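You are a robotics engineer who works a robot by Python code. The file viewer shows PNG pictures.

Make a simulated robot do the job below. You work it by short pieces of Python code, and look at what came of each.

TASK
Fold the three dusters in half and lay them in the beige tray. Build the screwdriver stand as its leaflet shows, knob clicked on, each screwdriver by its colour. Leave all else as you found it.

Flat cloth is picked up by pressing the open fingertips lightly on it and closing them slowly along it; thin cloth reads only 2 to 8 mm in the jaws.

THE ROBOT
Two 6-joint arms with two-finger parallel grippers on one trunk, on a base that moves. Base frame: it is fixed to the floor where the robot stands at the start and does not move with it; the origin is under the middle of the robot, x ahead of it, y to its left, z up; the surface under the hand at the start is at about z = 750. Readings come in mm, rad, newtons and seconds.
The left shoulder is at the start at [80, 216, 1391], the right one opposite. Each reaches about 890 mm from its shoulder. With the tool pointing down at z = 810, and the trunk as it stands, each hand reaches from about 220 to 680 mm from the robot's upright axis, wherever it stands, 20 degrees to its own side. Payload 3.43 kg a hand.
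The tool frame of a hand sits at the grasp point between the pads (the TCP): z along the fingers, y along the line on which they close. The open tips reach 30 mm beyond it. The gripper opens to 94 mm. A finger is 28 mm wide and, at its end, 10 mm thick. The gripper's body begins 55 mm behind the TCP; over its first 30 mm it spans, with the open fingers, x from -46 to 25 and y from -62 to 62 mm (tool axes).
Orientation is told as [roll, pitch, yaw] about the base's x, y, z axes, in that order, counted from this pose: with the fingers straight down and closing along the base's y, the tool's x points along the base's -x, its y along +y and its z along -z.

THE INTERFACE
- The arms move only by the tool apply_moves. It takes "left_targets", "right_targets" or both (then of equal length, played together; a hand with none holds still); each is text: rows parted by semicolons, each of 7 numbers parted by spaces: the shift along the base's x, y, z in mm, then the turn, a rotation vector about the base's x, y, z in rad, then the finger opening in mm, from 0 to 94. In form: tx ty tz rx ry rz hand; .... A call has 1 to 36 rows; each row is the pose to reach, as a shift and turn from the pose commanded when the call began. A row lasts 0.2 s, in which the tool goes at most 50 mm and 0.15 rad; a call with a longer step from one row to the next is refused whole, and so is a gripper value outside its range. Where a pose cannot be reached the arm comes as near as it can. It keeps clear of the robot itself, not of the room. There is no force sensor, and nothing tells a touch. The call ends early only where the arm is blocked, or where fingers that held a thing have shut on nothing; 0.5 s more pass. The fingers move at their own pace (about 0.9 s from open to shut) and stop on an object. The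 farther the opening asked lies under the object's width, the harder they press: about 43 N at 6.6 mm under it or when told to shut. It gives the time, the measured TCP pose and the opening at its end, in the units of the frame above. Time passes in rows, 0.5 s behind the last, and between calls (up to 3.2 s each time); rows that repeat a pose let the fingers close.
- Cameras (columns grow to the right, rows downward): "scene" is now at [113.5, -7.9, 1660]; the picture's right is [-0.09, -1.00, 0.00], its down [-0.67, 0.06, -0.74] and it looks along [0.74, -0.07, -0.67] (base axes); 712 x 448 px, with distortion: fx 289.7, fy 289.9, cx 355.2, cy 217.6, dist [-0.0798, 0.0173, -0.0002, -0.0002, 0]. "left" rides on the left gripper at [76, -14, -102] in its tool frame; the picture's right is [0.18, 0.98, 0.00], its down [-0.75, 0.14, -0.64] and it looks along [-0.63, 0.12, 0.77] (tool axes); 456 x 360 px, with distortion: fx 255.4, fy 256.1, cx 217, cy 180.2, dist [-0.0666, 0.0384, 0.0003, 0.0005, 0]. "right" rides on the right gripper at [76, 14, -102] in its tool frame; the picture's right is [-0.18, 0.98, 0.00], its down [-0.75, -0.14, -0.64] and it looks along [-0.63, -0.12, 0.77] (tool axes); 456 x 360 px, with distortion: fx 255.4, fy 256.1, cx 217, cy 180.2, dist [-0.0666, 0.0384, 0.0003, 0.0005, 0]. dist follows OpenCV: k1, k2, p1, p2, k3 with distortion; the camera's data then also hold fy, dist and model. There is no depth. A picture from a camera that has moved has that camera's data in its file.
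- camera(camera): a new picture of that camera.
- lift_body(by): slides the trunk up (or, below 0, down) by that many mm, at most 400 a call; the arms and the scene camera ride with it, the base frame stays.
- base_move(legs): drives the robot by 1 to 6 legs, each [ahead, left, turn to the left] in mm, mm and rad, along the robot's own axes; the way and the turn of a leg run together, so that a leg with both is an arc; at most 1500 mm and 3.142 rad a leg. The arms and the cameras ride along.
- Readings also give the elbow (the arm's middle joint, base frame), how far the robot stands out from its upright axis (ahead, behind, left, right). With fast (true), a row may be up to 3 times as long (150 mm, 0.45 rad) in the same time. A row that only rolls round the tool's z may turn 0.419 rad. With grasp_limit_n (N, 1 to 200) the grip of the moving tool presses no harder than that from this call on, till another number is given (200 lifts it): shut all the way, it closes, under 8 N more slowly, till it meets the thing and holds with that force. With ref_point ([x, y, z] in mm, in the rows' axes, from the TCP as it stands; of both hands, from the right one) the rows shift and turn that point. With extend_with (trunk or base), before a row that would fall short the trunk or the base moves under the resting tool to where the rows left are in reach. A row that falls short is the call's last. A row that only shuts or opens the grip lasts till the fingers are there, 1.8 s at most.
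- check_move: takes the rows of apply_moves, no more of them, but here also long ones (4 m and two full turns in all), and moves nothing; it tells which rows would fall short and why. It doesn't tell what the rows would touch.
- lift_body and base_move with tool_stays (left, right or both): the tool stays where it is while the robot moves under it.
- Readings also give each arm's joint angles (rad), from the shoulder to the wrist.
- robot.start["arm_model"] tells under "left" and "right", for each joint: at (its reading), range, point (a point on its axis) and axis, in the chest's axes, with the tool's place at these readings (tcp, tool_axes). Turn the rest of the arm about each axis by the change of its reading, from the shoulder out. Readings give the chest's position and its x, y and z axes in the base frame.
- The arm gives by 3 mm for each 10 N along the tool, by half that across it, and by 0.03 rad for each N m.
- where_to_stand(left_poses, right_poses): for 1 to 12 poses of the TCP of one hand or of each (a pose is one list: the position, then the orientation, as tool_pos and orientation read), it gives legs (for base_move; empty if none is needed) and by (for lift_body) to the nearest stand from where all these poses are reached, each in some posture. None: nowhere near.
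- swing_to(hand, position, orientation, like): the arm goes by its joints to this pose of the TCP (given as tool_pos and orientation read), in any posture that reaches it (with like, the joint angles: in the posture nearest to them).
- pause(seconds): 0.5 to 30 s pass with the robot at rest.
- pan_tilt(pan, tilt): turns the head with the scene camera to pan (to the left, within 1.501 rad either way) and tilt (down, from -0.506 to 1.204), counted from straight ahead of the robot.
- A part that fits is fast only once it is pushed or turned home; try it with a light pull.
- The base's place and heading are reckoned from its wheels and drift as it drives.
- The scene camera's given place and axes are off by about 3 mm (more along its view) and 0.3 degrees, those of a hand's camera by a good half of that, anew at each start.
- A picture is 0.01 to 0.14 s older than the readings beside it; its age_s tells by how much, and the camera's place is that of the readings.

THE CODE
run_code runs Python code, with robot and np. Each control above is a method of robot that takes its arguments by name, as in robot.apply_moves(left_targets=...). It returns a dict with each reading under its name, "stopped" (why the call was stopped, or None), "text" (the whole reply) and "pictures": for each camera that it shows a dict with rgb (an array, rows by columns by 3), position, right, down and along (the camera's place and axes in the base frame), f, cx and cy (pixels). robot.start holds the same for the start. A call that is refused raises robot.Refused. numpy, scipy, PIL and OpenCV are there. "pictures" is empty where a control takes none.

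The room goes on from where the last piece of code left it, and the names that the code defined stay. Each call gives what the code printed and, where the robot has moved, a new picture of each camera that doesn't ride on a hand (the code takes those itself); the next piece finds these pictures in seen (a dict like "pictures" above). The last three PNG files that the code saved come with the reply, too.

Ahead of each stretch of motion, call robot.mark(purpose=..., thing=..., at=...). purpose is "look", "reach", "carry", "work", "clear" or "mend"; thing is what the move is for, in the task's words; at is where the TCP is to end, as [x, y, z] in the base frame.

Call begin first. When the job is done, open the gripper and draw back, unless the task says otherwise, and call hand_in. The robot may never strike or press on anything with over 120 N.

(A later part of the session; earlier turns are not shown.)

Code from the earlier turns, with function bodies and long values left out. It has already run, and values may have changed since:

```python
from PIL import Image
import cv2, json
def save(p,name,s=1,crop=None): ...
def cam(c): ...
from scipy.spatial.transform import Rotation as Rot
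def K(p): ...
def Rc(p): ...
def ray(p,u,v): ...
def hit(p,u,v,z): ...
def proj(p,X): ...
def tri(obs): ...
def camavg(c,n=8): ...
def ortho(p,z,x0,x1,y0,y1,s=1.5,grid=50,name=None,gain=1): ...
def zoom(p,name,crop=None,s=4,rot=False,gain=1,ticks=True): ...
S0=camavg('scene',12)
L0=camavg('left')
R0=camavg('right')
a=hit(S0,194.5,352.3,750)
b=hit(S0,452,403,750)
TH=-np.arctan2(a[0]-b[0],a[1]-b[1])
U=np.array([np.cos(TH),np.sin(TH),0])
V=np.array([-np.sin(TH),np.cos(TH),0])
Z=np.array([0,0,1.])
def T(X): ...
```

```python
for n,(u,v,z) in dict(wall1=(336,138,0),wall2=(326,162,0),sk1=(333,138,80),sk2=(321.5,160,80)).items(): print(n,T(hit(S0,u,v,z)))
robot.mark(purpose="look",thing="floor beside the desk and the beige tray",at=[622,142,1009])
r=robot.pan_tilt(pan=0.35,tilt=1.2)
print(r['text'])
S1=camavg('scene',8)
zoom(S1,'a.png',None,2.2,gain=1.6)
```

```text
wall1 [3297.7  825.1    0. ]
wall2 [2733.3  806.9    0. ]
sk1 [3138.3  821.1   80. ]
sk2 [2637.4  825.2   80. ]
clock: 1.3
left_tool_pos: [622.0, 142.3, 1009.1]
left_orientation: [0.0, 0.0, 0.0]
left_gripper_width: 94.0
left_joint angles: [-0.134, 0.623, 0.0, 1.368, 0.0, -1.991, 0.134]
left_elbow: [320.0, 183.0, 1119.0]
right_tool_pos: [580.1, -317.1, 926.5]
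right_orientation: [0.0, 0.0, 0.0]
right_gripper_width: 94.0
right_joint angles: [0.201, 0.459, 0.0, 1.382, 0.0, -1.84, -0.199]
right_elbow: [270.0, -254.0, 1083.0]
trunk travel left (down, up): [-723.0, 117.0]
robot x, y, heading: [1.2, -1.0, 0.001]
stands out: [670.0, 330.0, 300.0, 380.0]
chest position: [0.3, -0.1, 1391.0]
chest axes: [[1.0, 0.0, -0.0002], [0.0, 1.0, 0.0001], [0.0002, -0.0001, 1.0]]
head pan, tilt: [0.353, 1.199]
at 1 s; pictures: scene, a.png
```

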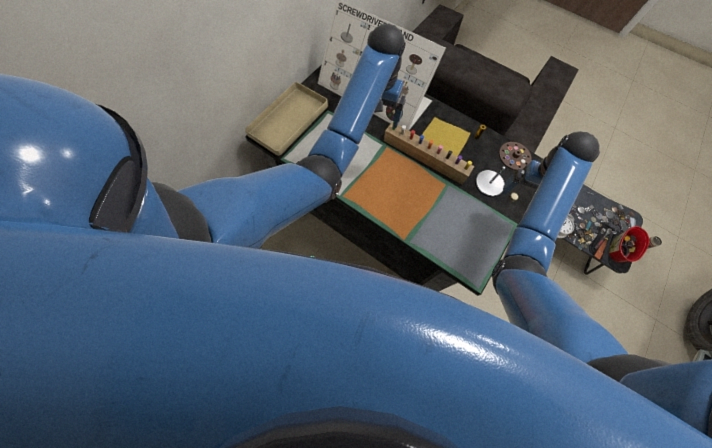

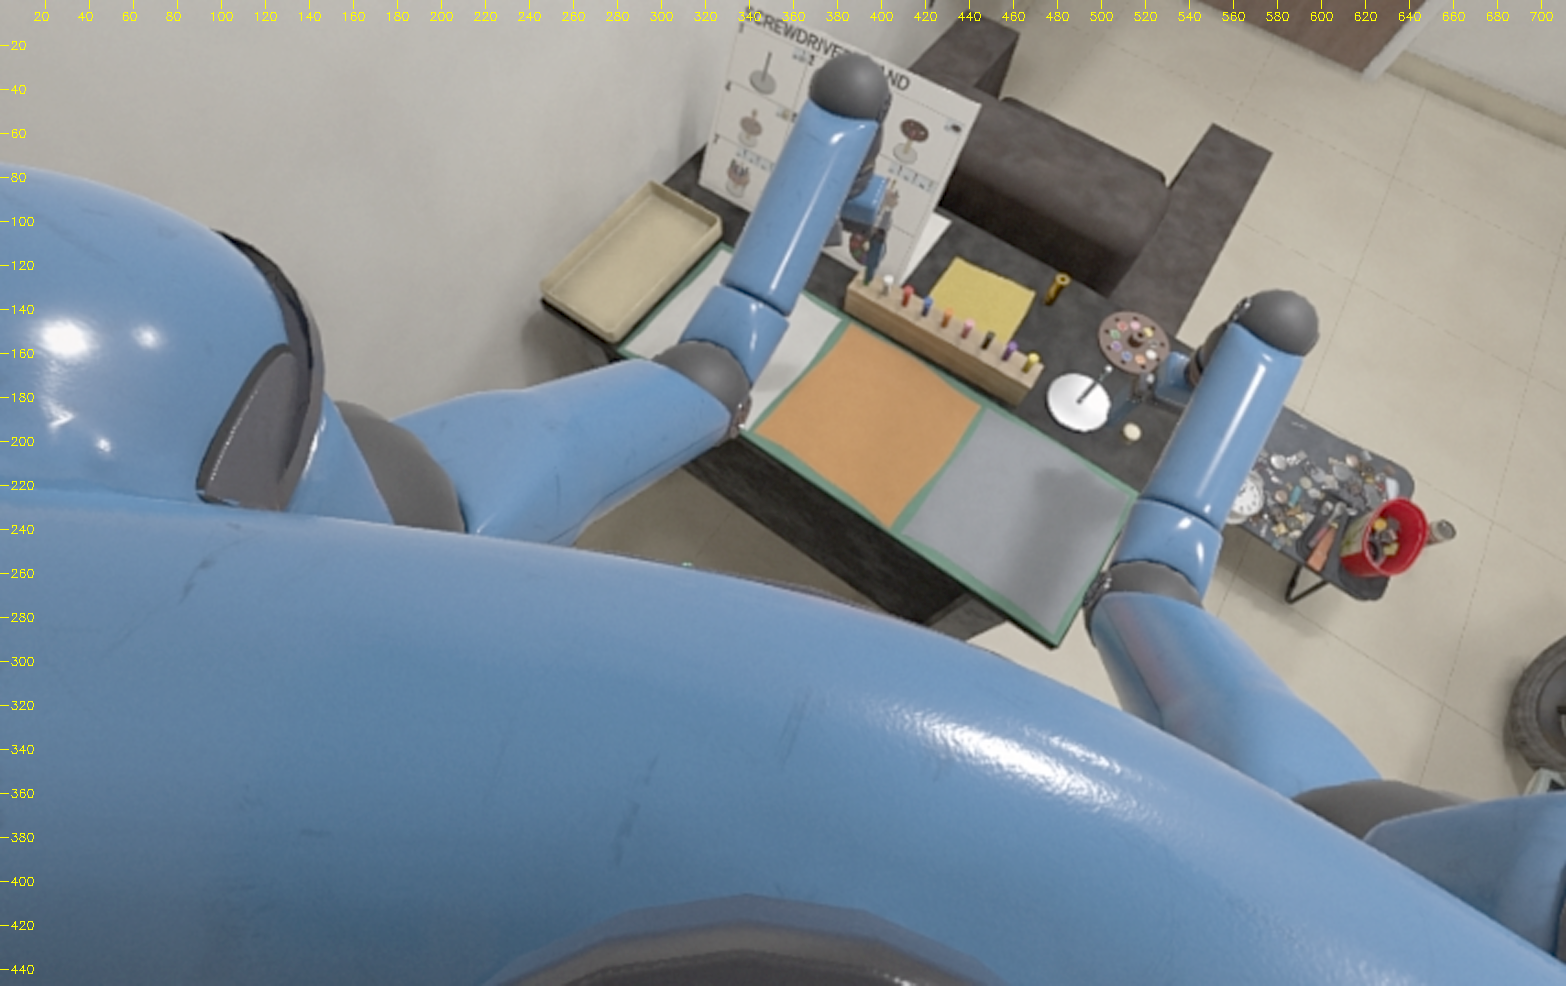

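```python
zoom(S1,'a.png',(250,230,490,320),6,gain=1.8)
ortho(S1,0,0,900,-600,900,1,100,name='o1.png',gain=1.8)
ortho(S1,750,250,1000,-500,700,1.25,name='o2.png')
for z in (0,150,250,350):
    print(z,[hit(S1,u,v,z) for u,v in [(312,256),(350,262),(380,269),(400,277),(448,294)]])
```

```text
0 [array([370.3, 389.7,   0. ]), array([413.3, 172.4,   0. ]), array([434.,  -1.,  -0.]), array([ 429.4, -121.1,    0. ]), array([ 429.6, -400.6,    0. ])]
150 [array([343.8, 355.6, 150. ]), array([382.8, 158.3, 150. ]), array([401.6,   0.9, 150. ]), array([ 397.5, -108.1,  150. ]), array([ 397.6, -361.9,  150. ])]
250 [array([326.2, 332.8, 250. ]), array([362.5, 148.9, 250. ]), array([380. ,   2.1, 250. ]), array([376.2, -99.5, 250. ]), array([ 376.3, -336.1,  250. ])]
350 [array([308.5, 310. , 350. ]), array([342.2, 139.5, 350. ]), array([358.5,   3.3, 350. ]), array([354.9, -90.9, 350. ]), array([ 355. , -310.3,  350. ])]
at 1 s; pictures: a.png, o1.png, o2.png
```

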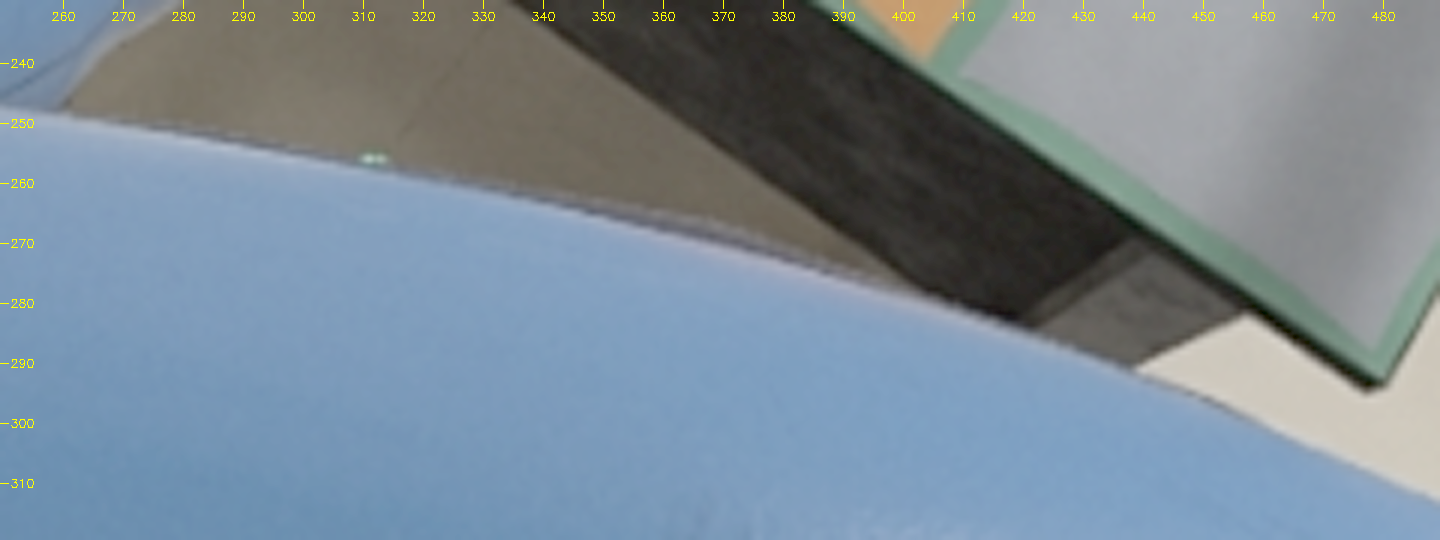

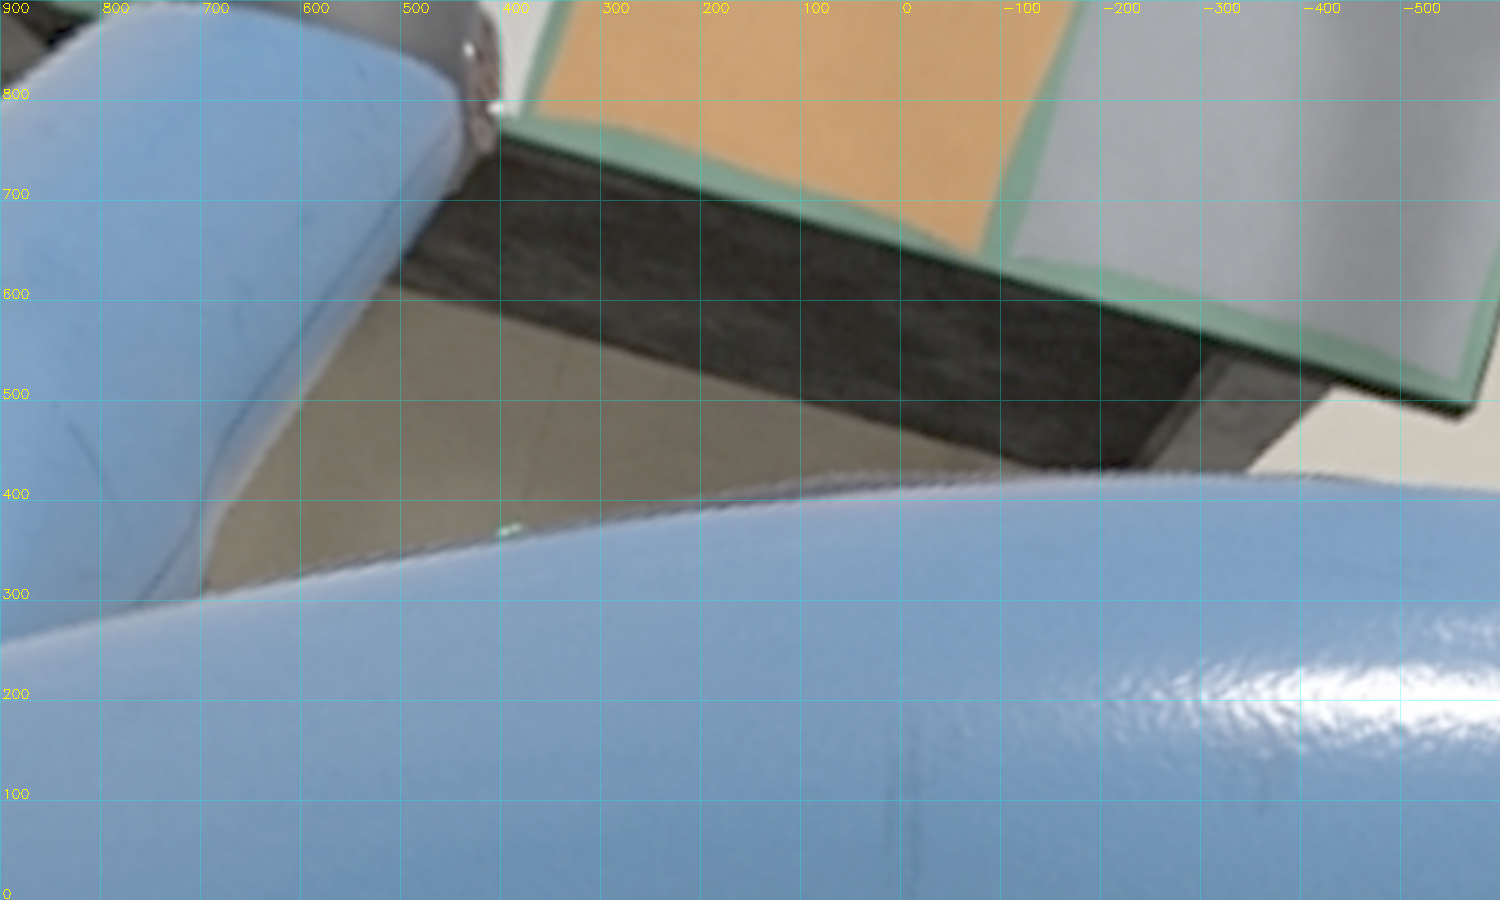

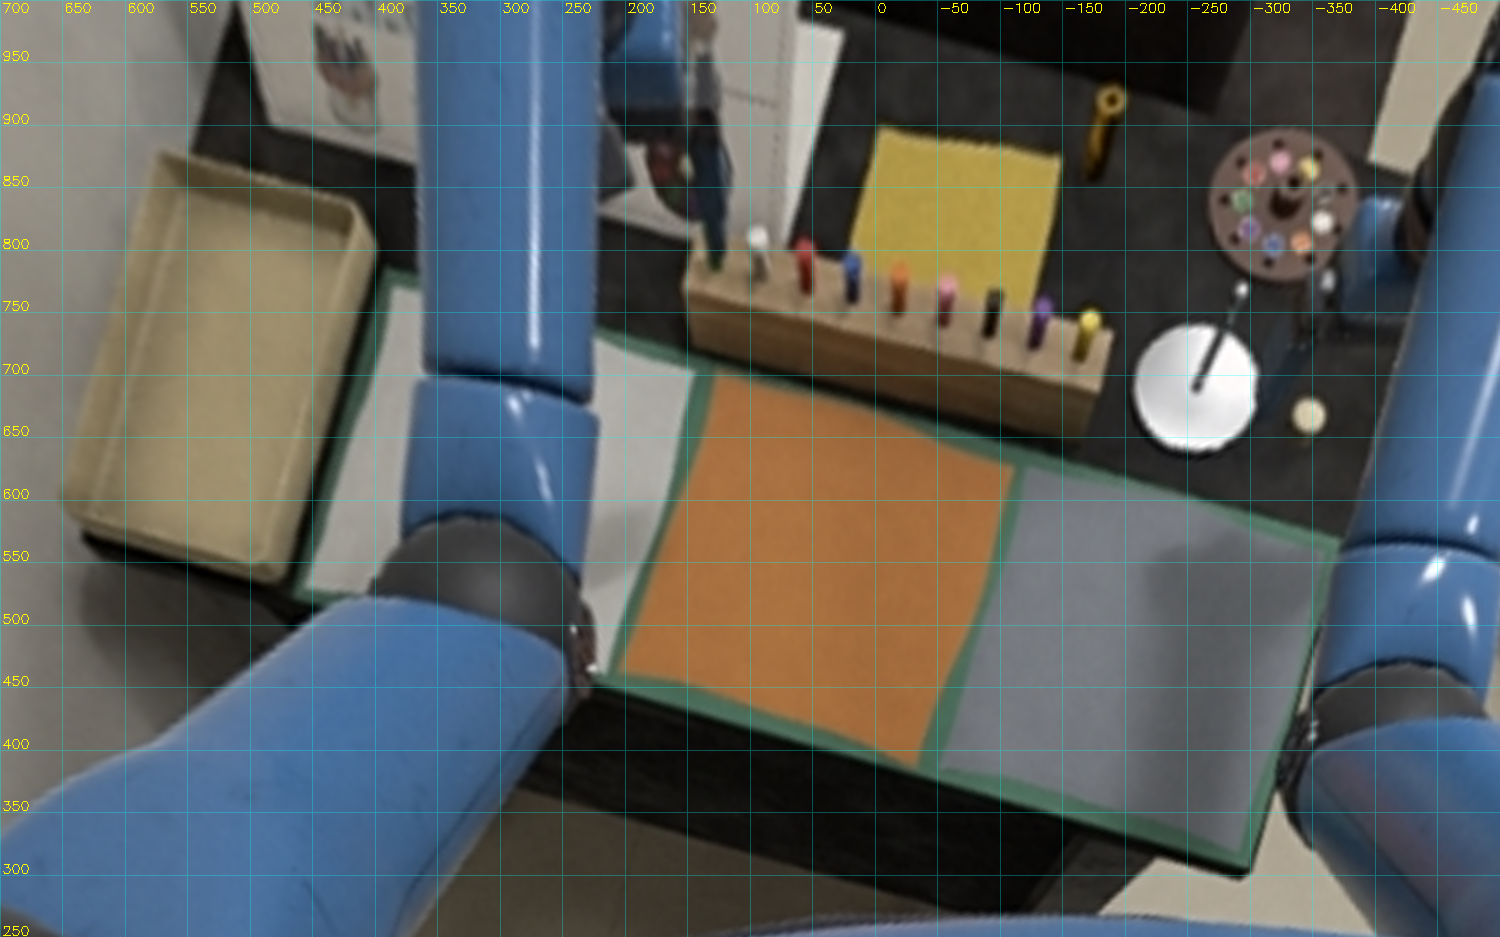

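```python
from scipy.optimize import least_squares
AM=robot.start['arm_model']
RD=np.diag([-1.,1,-1])
def Rt(o): return Rot.from_euler('xyz',o).as_matrix()@RD
def ori(R): return Rot.from_matrix(R@RD.T).as_euler('xyz')
def fk(h,q):
    m=AM[h];R=np.eye(3);t=np.zeros(3);pts=[]
    for i in range(7):
        p=np.array(m['point'][i]);a=np.array(m['axis'][i]);pts.append(R@p+t)
        if i==2: continue
        Ri=Rot.from_rotvec(a/np.linalg.norm(a)*(q[i]-m['at'][i])).as_matrix()
        t=t+R@(p-Ri@p);R=R@Ri
    return R@np.array(m['tcp'])+t,R@np.array(m['tool_axes']).T,np.array(pts)
IDX=[0,1,3,4,5,6]
def ik(h,P,R,base=(0,0,0),cz=1391,q0=None):
    Rb=Rot.from_euler('z',base[2]).as_matrix();o=np.array([base[0],base[1],cz])
    Pc=Rb.T@(np.array(P)-o);Rch=Rb.T@R
    m=AM[h];rg=np.array(m['range'])[IDX]
    q=np.array(m['at'] if q0 is None else q0,float)
    def f(x):
        q[IDX]=x;p,r,_=fk(h,q);return np.r_[p-Pc,200*Rot.from_matrix(r@Rch.T).as_rotvec()]
    s=least_squares(f,np.clip(q[IDX],rg[:,0]+1e-3,rg[:,1]-1e-3),bounds=(rg[:,0],rg[:,1]))
    q[IDX]=s.x;pts=fk(h,q)[2]@Rb.T+o
    return q.copy(),np.linalg.norm(s.fun),pts
def B(u,v,z=0): return U*u+V*v+Z*z
def RT(lean=0,pitch=0,yaw=0):
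    # lean>0: the hand's body leans to -v (right); pitch>0: fingers point forward (+u)
    return Rot.from_rotvec(U*lean).as_matrix()@Rot.from_rotvec(-V*pitch).as_matrix()@Rt([0,0,TH+yaw])
print(T(RT(0.3)[:,2]*100),T(RT(0,0.3)[:,2]*100))
def segd(a,b,c,d):
    s=np.linspace(0,1,25)[:,None];A=a+(b-a)*s;C=c+(d-c)*s
    return np.linalg.norm(A[:,None]-C[None],axis=2).min()
def test(ub,vb,hd,cz,poses):
    b=B(ub,vb);base=(b[0],b[1],hd)
    for (uc,v,z,lean,pitch) in poses:
        out=[]
        for h,du in(('left',-98),('right',98)):
            q,e,pts=ik(h,B(uc+du,v,z),RT(lean,pitch),base,cz);out.append((q,e,pts,B(uc+du,v,z)))
        d=min(segd(out[0][2][5],out[0][3],out[1][2][3],out[1][2][5]),segd(out[0][2][3],out[0][2][5],out[1][2][3],out[1][2][5]))
        print((uc,v,z,lean,pitch),'L',np.round(out[0][0][IDX],2).tolist(),round(out[0][1]),'R',np.round(out[1][0][IDX],2).tolist(),round(out[1][1]),'d',round(d),'elbow z',round(out[0][2][3][2]),round(out[1][2][3][2]))
for hd,ub,cz in((0,-15,1300),(0.2,-30,1300),(0.35,-40,1300)):
    print(hd,ub,cz)
    test(ub,0,hd,cz,[(514,220,780,0,0),(514,220,940,0,0),(514,220,940,0,0.2),(530,320,930,0.3,0.1),(530,210,800,0.45,0)])
pl=[list(B(416,190,780))+[0,0,TH],list(B(416,190,940))+[0,0,TH]];pr=[list(B(612,190,780))+[0,0,TH],list(B(612,190,940))+[0,0,TH]]
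print(robot.where_to_stand(left_poses=pl,right_poses=pr))
pl=[list(B(432,735,930))+[0,0,TH],list(B(432,620,800))+[0,0,TH]];pr=[list(B(628,735,930))+[0,0,TH],list(B(628,620,800))+[0,0,TH]]
print(robot.where_to_stand(left_poses=pl,right_poses=pr))
```

```text
[  0.   29.6 -95.5] [ 29.6  -0.  -95.5]
0 -15 1300
(514, 220, 780, 0, 0) L [-0.29, 0.16, 1.64, 0.0, -1.8, 0.02] 0 R [-0.42, 1.0, 0.22, 0.0, -1.15, 0.69] 21 d 139 elbow z 948 1136
(514, 220, 940, 0, 0) L [-0.29, 0.18, 2.04, 0.0, -2.01, 0.02] 51 R [-0.42, 0.97, 0.77, 0.0, -1.75, 0.69] 0 d 150 elbow z 950 1126
(514, 220, 940, 0, 0.2) L [-0.29, 0.16, 2.12, -0.01, -2.01, 0.02] 18 R [-0.46, 0.84, 1.03, -0.13, -1.71, 0.7] 0 d 135 elbow z 948 1085
(530, 320, 930, 0.3, 0.1) L [-0.2, 0.24, 1.96, -0.33, -2.01, -0.27] 12 R [-0.47, 1.21, 0.22, 0.16, -1.15, 0.71] 1 d 144 elbow z 957 1207
(530, 210, 800, 0.45, 0) L [-0.52, 0.24, 1.53, -0.46, -1.86, 0.14] 0 R [-0.28, 0.82, 0.57, 0.42, -1.18, 0.42] 0 d 113 elbow z 957 1079
0.2 -30 1300
(514, 220, 780, 0, 0) L [-0.49, 0.33, 1.4, 0.0, -1.73, 0.02] 0 R [-0.2, 0.92, 0.36, 0.0, -1.28, 0.67] 0 d 136 elbow z 970 1110
(514, 220, 940, 0, 0) L [-0.49, 0.38, 1.78, 0.0, -2.01, 0.02] 38 R [-0.2, 0.83, 1.06, 0.0, -1.89, 0.67] 0 d 134 elbow z 977 1082
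(514, 220, 940, 0, 0.2) L [-0.49, 0.34, 1.9, -0.0, -2.01, 0.02] 6 R [-0.25, 0.72, 1.25, -0.13, -1.81, 0.67] 0 d 124 elbow z 970 1052
(530, 320, 930, 0.3, 0.1) L [-0.4, 0.42, 1.72, -0.32, -2.0, -0.24] 0 R [-0.26, 0.91, 0.84, 0.16, -1.47, 0.75] 0 d 130 elbow z 984 1106
(530, 210, 800, 0.45, 0) L [-0.69, 0.42, 1.27, -0.45, -1.77, 0.14] 0 R [-0.05, 0.64, 0.9, 0.4, -1.32, 0.46] 0 d 100 elbow z 984 1032
0.35 -40 1300
(514, 220, 780, 0, 0) L [-0.62, 0.47, 1.19, 0.0, -1.66, 0.0] 0 R [-0.03, 0.72, 0.75, 0.0, -1.47, 0.65] 0 d 123 elbow z 993 1052
(514, 220, 940, 0, 0) L [-0.62, 0.53, 1.56, 0.0, -2.01, 0.0] 23 R [-0.03, 0.74, 1.22, 0.0, -1.96, 0.65] 0 d 122 elbow z 1006 1058
(514, 220, 940, 0, 0.2) L [-0.62, 0.46, 1.72, -0.0, -1.97, 0.0] 0 R [-0.07, 0.64, 1.39, -0.13, -1.88, 0.64] 0 d 118 elbow z 991 1032
(530, 320, 930, 0.3, 0.1) L [-0.54, 0.53, 1.53, -0.31, -1.92, -0.22] 0 R [-0.09, 0.8, 1.05, 0.16, -1.57, 0.74] 0 d 129 elbow z 1007 1074
(530, 210, 800, 0.45, 0) L [-0.81, 0.56, 1.04, -0.44, -1.68, 0.16] 0 R [0.14, 0.55, 1.05, 0.4, -1.4, 0.45] 0 d 92 elbow z 1012 1011
{'stopped': None, 'text': 'legs: [[75.0, 75.0, 0.0], [0.0, 0.0, 0.262]]\nby: 0.0', 'legs': [[75.0, 75.0, 0.0], [0.0, 0.0, 0.262]], 'by': 0.0, 'pictures': {}}
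{'stopped': None, 'text': 'legs: [[150.0, 450.0, 0.0], [0.0, 0.0, 0.524]]\nby: 0.0', 'legs': [[150.0, 450.0, 0.0], [0.0, 0.0, 0.524]], 'by': 0.0, 'pictures': {}}
at 1 s; pictures: scene
```

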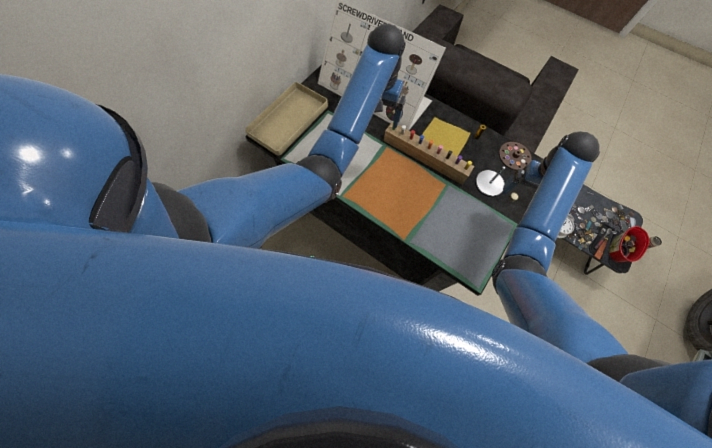

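```python
for hd,ub,cz in((0.35,0,1370),(0.45,0,1370),(0.45,0,1330),(0.55,0,1360)):
    print(hd,ub,cz)
    test(ub,0,hd,cz,[(514,200,780,0,0),(514,280,780,0,0),(514,280,930,0,0.1),(530,380,925,0.2,0.1),(530,270,800,0.4,0)])
```

```text
0.35 0 1370
(514, 200, 780, 0, 0) L [-0.66, 0.36, 1.14, 0.0, -1.5, 0.05] 0 R [-0.04, 0.59, 0.75, 0.0, -1.35, 0.66] 0 d 131 elbow z 1044 1091
(514, 280, 780, 0, 0) L [-0.5, 0.37, 1.12, 0.0, -1.5, -0.12] 0 R [-0.15, 0.88, 0.22, 0.0, -1.05, 0.77] 15 d 155 elbow z 1046 1168
(514, 280, 930, 0, 0.1) L [-0.49, 0.33, 1.65, 0.01, -1.89, -0.12] 0 R [-0.18, 0.67, 1.09, -0.07, -1.69, 0.78] 0 d 139 elbow z 1040 1110
(530, 380, 925, 0.2, 0.1) L [-0.37, 0.4, 1.52, -0.17, -1.77, -0.3] 0 R [-0.22, 0.94, 0.56, 0.06, -1.28, 0.84] 0 d 149 elbow z 1051 1186
(530, 270, 800, 0.4, 0) L [-0.68, 0.42, 1.07, -0.4, -1.51, 0.09] 0 R [-0.01, 0.62, 0.72, 0.36, -1.12, 0.51] 0 d 128 elbow z 1054 1098
0.45 0 1370
(514, 200, 780, 0, 0) L [-0.75, 0.44, 1.02, 0.0, -1.46, 0.03] 0 R [0.07, 0.5, 0.92, 0.0, -1.42, 0.65] 0 d 125 elbow z 1057 1070
(514, 280, 780, 0, 0) L [-0.59, 0.45, 1.0, 0.0, -1.45, -0.13] 0 R [-0.04, 0.87, 0.22, 0.0, -1.09, 0.76] 0 d 157 elbow z 1060 1165
(514, 280, 930, 0, 0.1) L [-0.58, 0.39, 1.56, 0.01, -1.85, -0.13] 0 R [-0.07, 0.6, 1.22, -0.07, -1.75, 0.77] 0 d 137 elbow z 1050 1091
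(530, 380, 925, 0.2, 0.1) L [-0.47, 0.46, 1.42, -0.17, -1.73, -0.3] 0 R [-0.12, 0.8, 0.82, 0.06, -1.41, 0.84] 0 d 146 elbow z 1063 1145
(530, 270, 800, 0.4, 0) L [-0.77, 0.5, 0.94, -0.4, -1.46, 0.1] 0 R [0.11, 0.52, 0.89, 0.35, -1.2, 0.52] 0 d 121 elbow z 1069 1075
0.45 0 1330
(514, 200, 780, 0, 0) L [-0.75, 0.41, 1.18, 0.0, -1.6, 0.03] 0 R [0.07, 0.47, 1.1, 0.0, -1.57, 0.65] 0 d 120 elbow z 1013 1024
(514, 280, 780, 0, 0) L [-0.59, 0.43, 1.16, 0.0, -1.59, -0.13] 0 R [-0.04, 0.69, 0.72, 0.0, -1.41, 0.76] 0 d 141 elbow z 1016 1074
(514, 280, 930, 0, 0.1) L [-0.58, 0.43, 1.63, 0.01, -1.96, -0.13] 0 R [-0.07, 0.62, 1.31, -0.07, -1.86, 0.76] 0 d 136 elbow z 1016 1057
(530, 380, 925, 0.2, 0.1) L [-0.47, 0.49, 1.5, -0.17, -1.84, -0.32] 0 R [-0.12, 0.8, 0.95, 0.06, -1.53, 0.85] 0 d 146 elbow z 1029 1105
(530, 270, 800, 0.4, 0) L [-0.77, 0.47, 1.11, -0.4, -1.6, 0.04] 0 R [0.11, 0.49, 1.07, 0.33, -1.34, 0.57] 0 d 115 elbow z 1024 1028
0.55 0 1360
(514, 200, 780, 0, 0) L [-0.83, 0.51, 0.94, 0.0, -1.44, 0.01] 0 R [0.19, 0.41, 1.09, 0.0, -1.5, 0.63] 0 d 118 elbow z 1062 1043
(514, 280, 780, 0, 0) L [-0.68, 0.53, 0.9, 0.0, -1.43, -0.14] 0 R [0.07, 0.62, 0.74, 0.0, -1.36, 0.75] 0 d 141 elbow z 1066 1088
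(514, 280, 930, 0, 0.1) L [-0.67, 0.46, 1.48, 0.02, -1.85, -0.14] 0 R [0.05, 0.54, 1.36, -0.07, -1.82, 0.75] 0 d 134 elbow z 1052 1068
(530, 380, 925, 0.2, 0.1) L [-0.56, 0.54, 1.33, -0.17, -1.72, -0.3] 0 R [-0.01, 0.71, 1.03, 0.06, -1.52, 0.84] 0 d 144 elbow z 1068 1109
(530, 270, 800, 0.4, 0) L [-0.85, 0.57, 0.84, -0.4, -1.44, 0.09] 0 R [0.23, 0.44, 1.06, 0.34, -1.29, 0.53] 0 d 113 elbow z 1076 1048
at 1 s; pictures: none, as the robot has not moved
```

```python
from scipy.interpolate import PchipInterpolator
CMD={};LAST={}
def upd(r,sync=()):
    LAST.update({k:v for k,v in r.items() if k not in('pictures',)})
    for h in sync:
        w=CMD[h][2] if h in CMD else r[h+'_gripper_width']
        CMD[h]=(np.array(r[h+'_tool_pos'],float),Rt(r[h+'_orientation']),w)
upd(r,('left','right'))
def brief(r):
    s='t=%.1f stopped=%s'%(r['clock'],r['stopped'])
    for h in('left','right'):
        P=np.array(r[h+'_tool_pos']);s+='\n %s %s T%s o=%s w=%.1f err=%s'%(h,P,T(P),r[h+'_orientation'],r[h+'_gripper_width'],P-CMD[h][0])
    return s+'\n base %s chest z %s'%(r['robot x, y, heading'],r['chest position'][2])
def curve(h,wps,ts=None):
    pts=[CMD[h]]
    for w in wps:
        w=list(w)+[None]*(3-len(w));pts.append(tuple(pts[-1][i] if w[i] is None else w[i] for i in range(3)))
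    R0_=pts[0][1]
    Y=np.array([np.r_[p[0],Rot.from_matrix(p[1]@R0_.T).as_rotvec(),p[2]] for p in pts])
    if ts is None:
        d=np.maximum.reduce([np.linalg.norm(np.diff(Y[:,:3],axis=0),axis=1),330*np.linalg.norm(np.diff(Y[:,3:6],axis=0),axis=1),np.abs(np.diff(Y[:,6]))*.5,np.full(len(Y)-1,1e-3)])
        ts=np.r_[0,np.cumsum(d)]
    ts=np.array(ts,float)/ts[-1]
    return PchipInterpolator(ts,Y),R0_
def ease(n,a=.25):
    t=np.linspace(0,1,n+1)[1:]
    if a==0: return t
    v=1/(1-a)
    return np.where(t<a,v*t*t/(2*a),np.where(t>1-a,1-v*(1-t)**2/(2*a),v*(t-a/2)))
def plan(left=None,right=None,v=42,wv=.13,ts=None,n=None,a=.25):
    cs={h:curve(h,w,ts) for h,w in(('left',left),('right',right)) if w}
    for k in ([n] if n else range(1,200)):
        s=np.r_[0,ease(k,a)];ok=True;out={}
        for h,(c,R0_) in cs.items():
            Y=c(s);dp=np.linalg.norm(np.diff(Y[:,:3],axis=0),axis=1).max();dr=np.linalg.norm(np.diff(Y[:,3:6],axis=0),axis=1).max()
            if dp>v or dr>wv: ok=False
            out[h]=[(y[:3],Rot.from_rotvec(y[3:6]).as_matrix()@R0_,float(np.clip(y[6],0,94))) for y in Y[1:]]
        if ok or n: return out
def text(h,rows):
    P0,R0_,_=CMD[h]
    return '; '.join(' '.join('%.4f'%x for x in np.r_[P-P0,Rot.from_matrix(R@R0_.T).as_rotvec(),w]) for P,R,w in rows)
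def check(pl):
    n=len(next(iter(pl.values())));idx=np.unique(np.round(np.linspace(0,n-1,min(n,36))).astype(int))
    r=robot.check_move(**{h+'_targets':text(h,[rows[i] for i in idx]) for h,rows in pl.items()});print(n,'rows:',r['text']);return r
def run(pl,quiet=False,**kw):
    n=len(next(iter(pl.values())))
    for i in range(0,n,36):
        r=robot.apply_moves(**{h+'_targets':text(h,rows[i:i+36]) for h,rows in pl.items()},**kw)
        if r['stopped']:
            print('STOPPED',r['text']);upd(r,tuple(pl));return r
        for h,rows in pl.items(): CMD[h]=rows[i:i+36][-1]
        upd(r)
    if not quiet: print(brief(r))
    return r
def drive(u,v,hd,**kw):
    x,y,t=LAST['robot x, y, heading'];D=B(u,v)[:2]-[x,y];c,s=np.cos(t),np.sin(t);D=np.array([c*D[0]+s*D[1],-s*D[0]+c*D[1]]);th=hd-t
    if abs(th)>1e-3: D=np.linalg.solve(np.array([[np.sin(th),np.cos(th)-1],[1-np.cos(th),np.sin(th)]])/th,D)
    r=robot.base_move(legs=[[float(D[0]),float(D[1]),float(th)]],**kw);upd(r,('left','right'));print(brief(r),T(np.r_[r['robot x, y, heading'][:2],0]));return r
robot.mark(purpose="reach",thing="orange duster",at=[float(x) for x in B(416,190,880)])
r=drive(-5,-35,0.47)
print(r['text'])
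r=robot.pan_tilt(pan=-0.25,tilt=0.85);upd(r)
S2=camavg('scene',10);L2=camavg('left',4);R2=camavg('right',4)
zoom(S2,'a.png',(130,80,580,400),3.3)
zoom(L2,'b.png',None,2.5,rot=True);zoom(R2,'c.png',None,2.5,rot=True)
```

```text
t=3.5 stopped=None
 left [ 482.5  367.9 1008.6] T[ 367.6  482.7 1008.6] o=[0.0, 0.002, 0.45] w=94.0 err=[0. 0. 0.]
 right [644.4 -63.9 926.9] T[638.3 109.4 926.9] o=[-0.002, 0.0, 0.45] w=94.0 err=[0. 0. 0.]
 base [-14.6, -27.7, 0.445] chest z 1391.0 [ -6.7 -30.6   0. ]
clock: 3.5
left_tool_pos: [482.5, 367.9, 1008.6]
left_orientation: [0.0, 0.002, 0.45]
left_gripper_width: 94.0
left_joint angles: [-0.134, 0.625, 0.0, 1.365, 0.0, -1.99, 0.134]
left_elbow: [193.0, 273.0, 1119.0]
right_tool_pos: [644.4, -63.9, 926.9]
right_orientation: [-0.002, 0.0, 0.45]
right_gripper_width: 94.0
right_joint angles: [0.199, 0.459, 0.0, 1.382, 0.0, -1.841, -0.199]
right_elbow: [338.0, -143.0, 1083.0]
trunk travel left (down, up): [-723.0, 117.0]
robot x, y, heading: [-14.6, -27.7, 0.445]
stands out: [670.0, 390.0, 360.0, 380.0]
chest position: [-15.7, -30.8, 1391.0]
chest axes: [[0.9003, 0.4352, -0.0001], [-0.4352, 0.9003, -0.0004], [-0.0001, 0.0004, 1.0]]
head pan, tilt: [0.353, 1.199]
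at 5 s; pictures: scene, a.png, b.png, c.png
```

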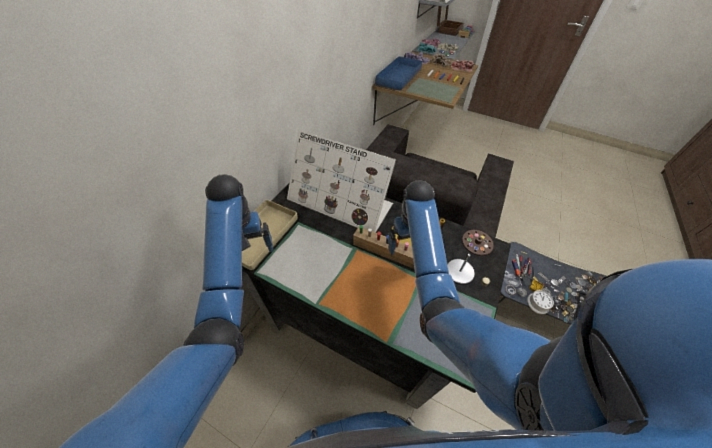

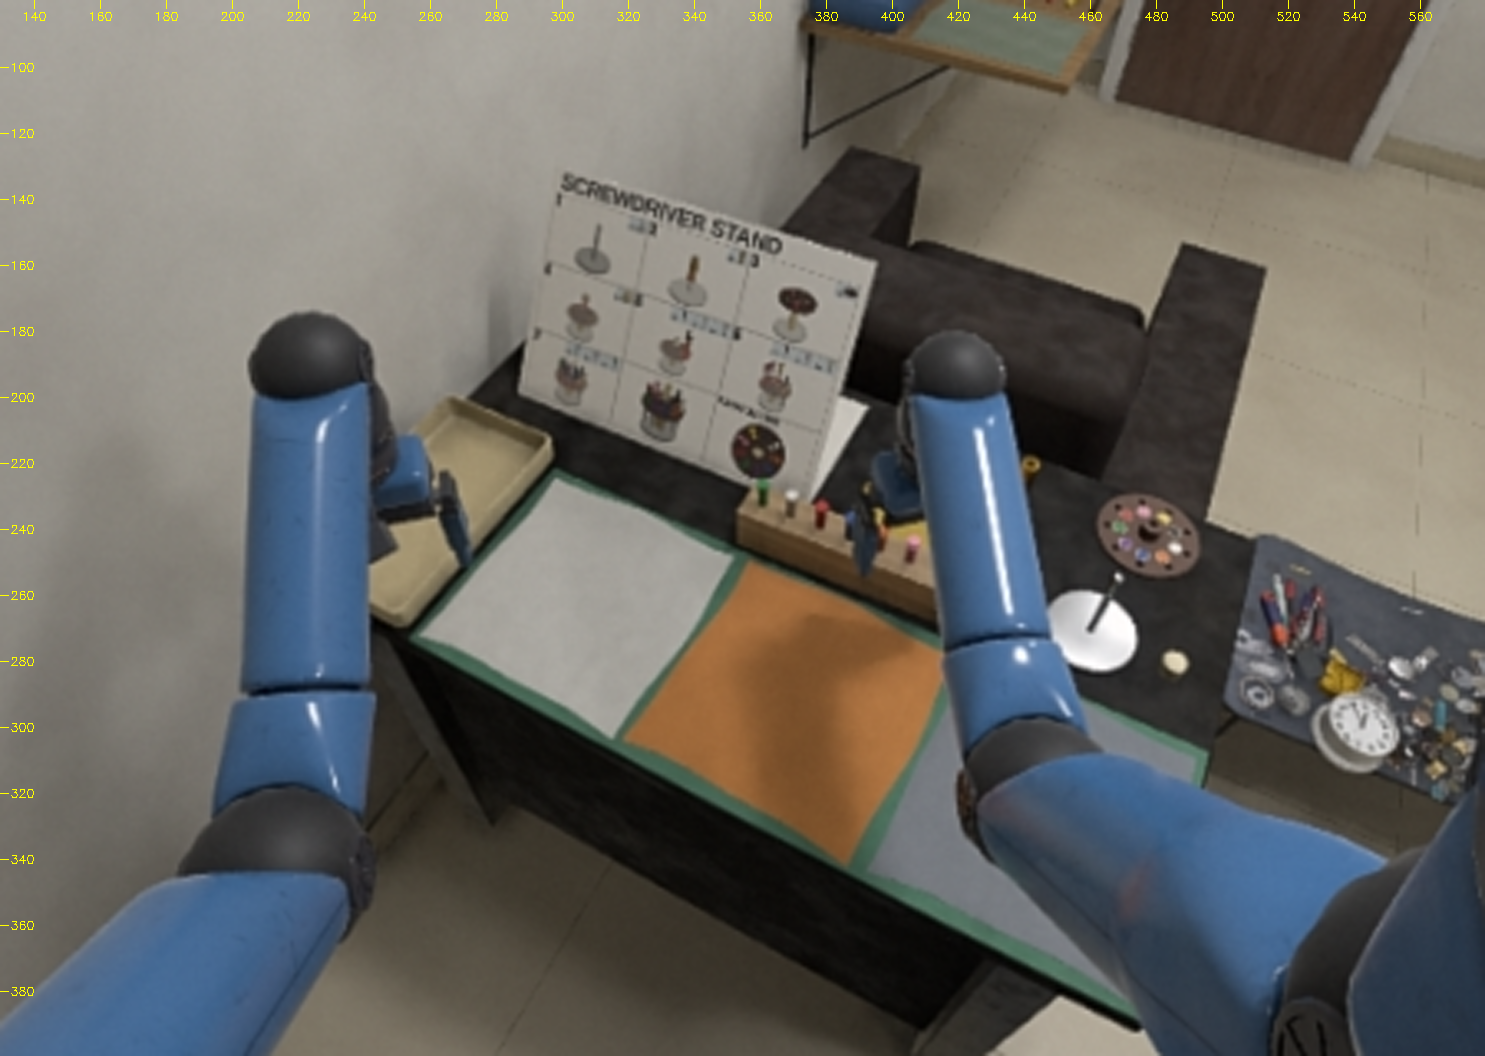

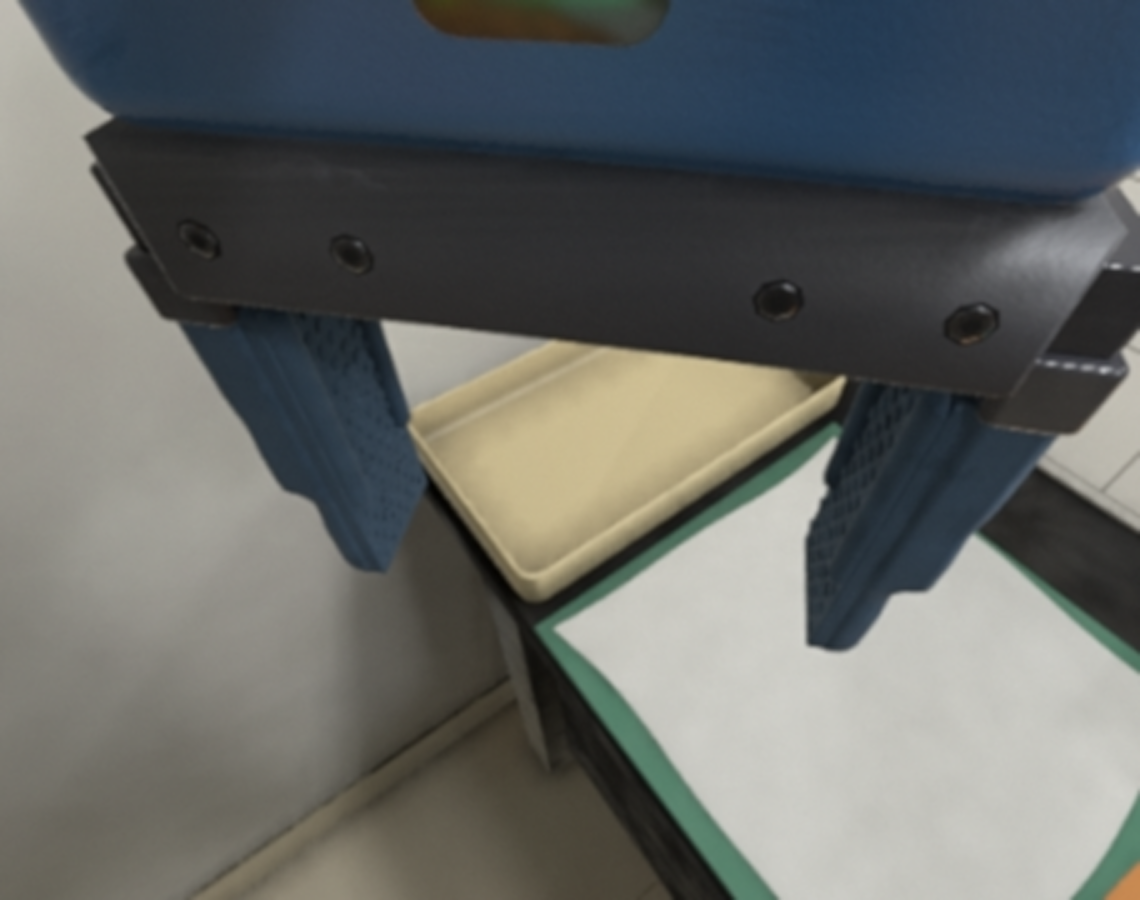

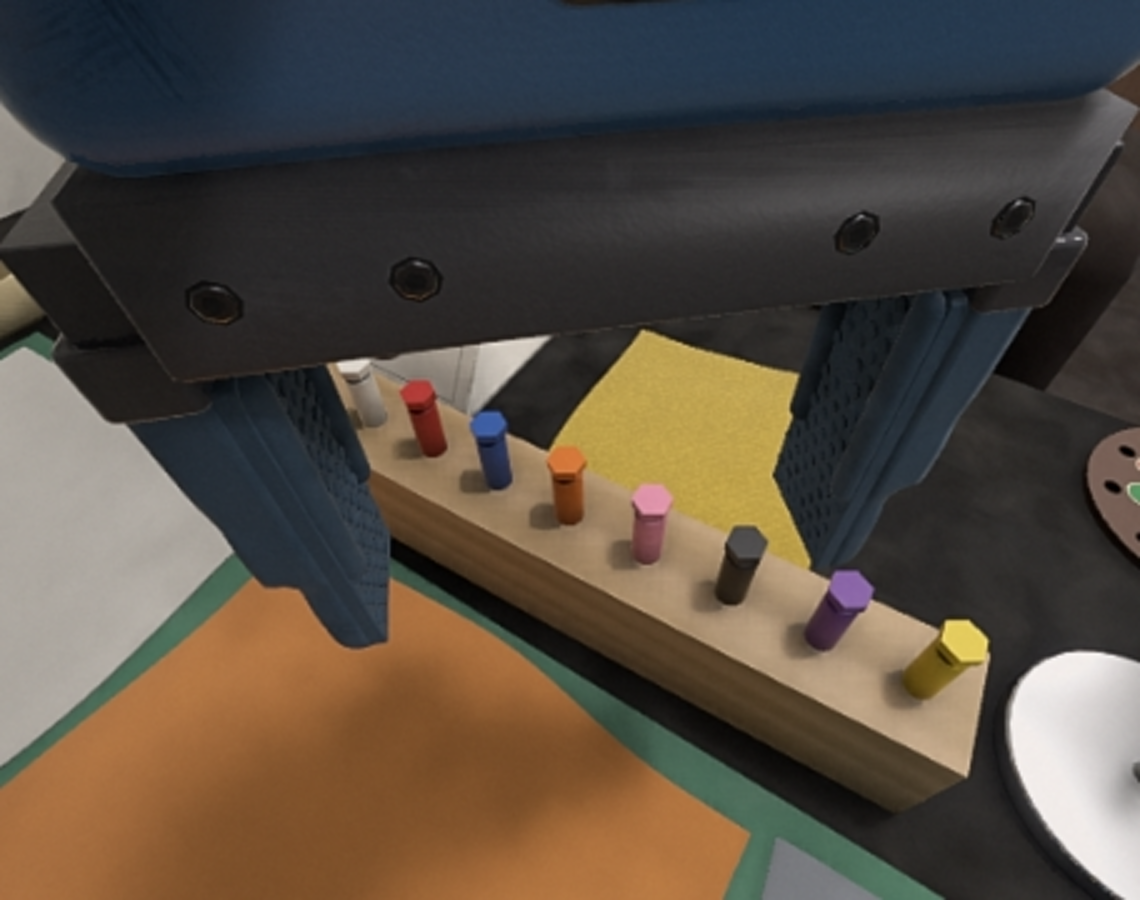

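```python
def rect(p,quad,name,W=1400,H=1100,gain=1,sharp=0):
    q=cv2.undistortPoints(np.array(quad,float)[:,None],K(p),np.array(p['dist'],float))[:,0]
    Hm=cv2.getPerspectiveTransform(np.float32([[0,0],[W,0],[W,H],[0,H]]),np.float32(q))
    xx,yy=np.meshgrid(np.arange(W),np.arange(H));n=cv2.perspectiveTransform(np.stack([xx,yy],-1).astype(float).reshape(-1,1,2),Hm)[:,0]
    X=np.c_[n,np.ones(len(n))]*100@Rc(p)+p['position'];uv=proj(p,X).reshape(H,W,2).astype(np.float32)
    src=p.get('f32',p['rgb'].astype(np.float32))
    if sharp: src=src+sharp*(src-cv2.GaussianBlur(src,(0,0),1.))
    im=cv2.remap(src,uv[...,0],uv[...,1],cv2.INTER_LANCZOS4)*gain
    Image.fromarray(np.clip(im,0,255).astype(np.uint8)).save(name)
S2=camavg('scene',25)
rect(S2,[(299,131),(396,158.5),(374,234),(286.5,199)],'a.png',gain=1.35,sharp=1.)
def orthoT(p,z,u0,u1,v0,v1,s=2,grid=50,name=None,gain=1):
    q=dict(p);M=np.array([U,V,Z]);q['position']=M@np.array(p['position'])
    for k in('right','down','along'): q[k]=M@np.array(p[k])
    return ortho(q,z,u0,u1,v0,v1,s,grid,name,gain)
im=np.vstack([orthoT(p,752,350,800,-250,800,1.4) for p in (S2,S0)]);Image.fromarray(im).save('b.png')
im=np.vstack([orthoT(p,752,350,800,-250,800,1.4) for p in (L2,R2)]);Image.fromarray(im).save('c.png')
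print([hit(S2,u,v,250) for u,v in[(310,430),(360,413),(400,417)]],LAST['robot x, y, heading'])
```

```text
[array([142.6, 193.4, 250. ]), array([242.9,   8.2, 250. ]), array([ 260.2, -155.9,  250. ])] [-14.6, -27.8, 0.445]
at 5 s; pictures: a.png, b.png, c.png
```

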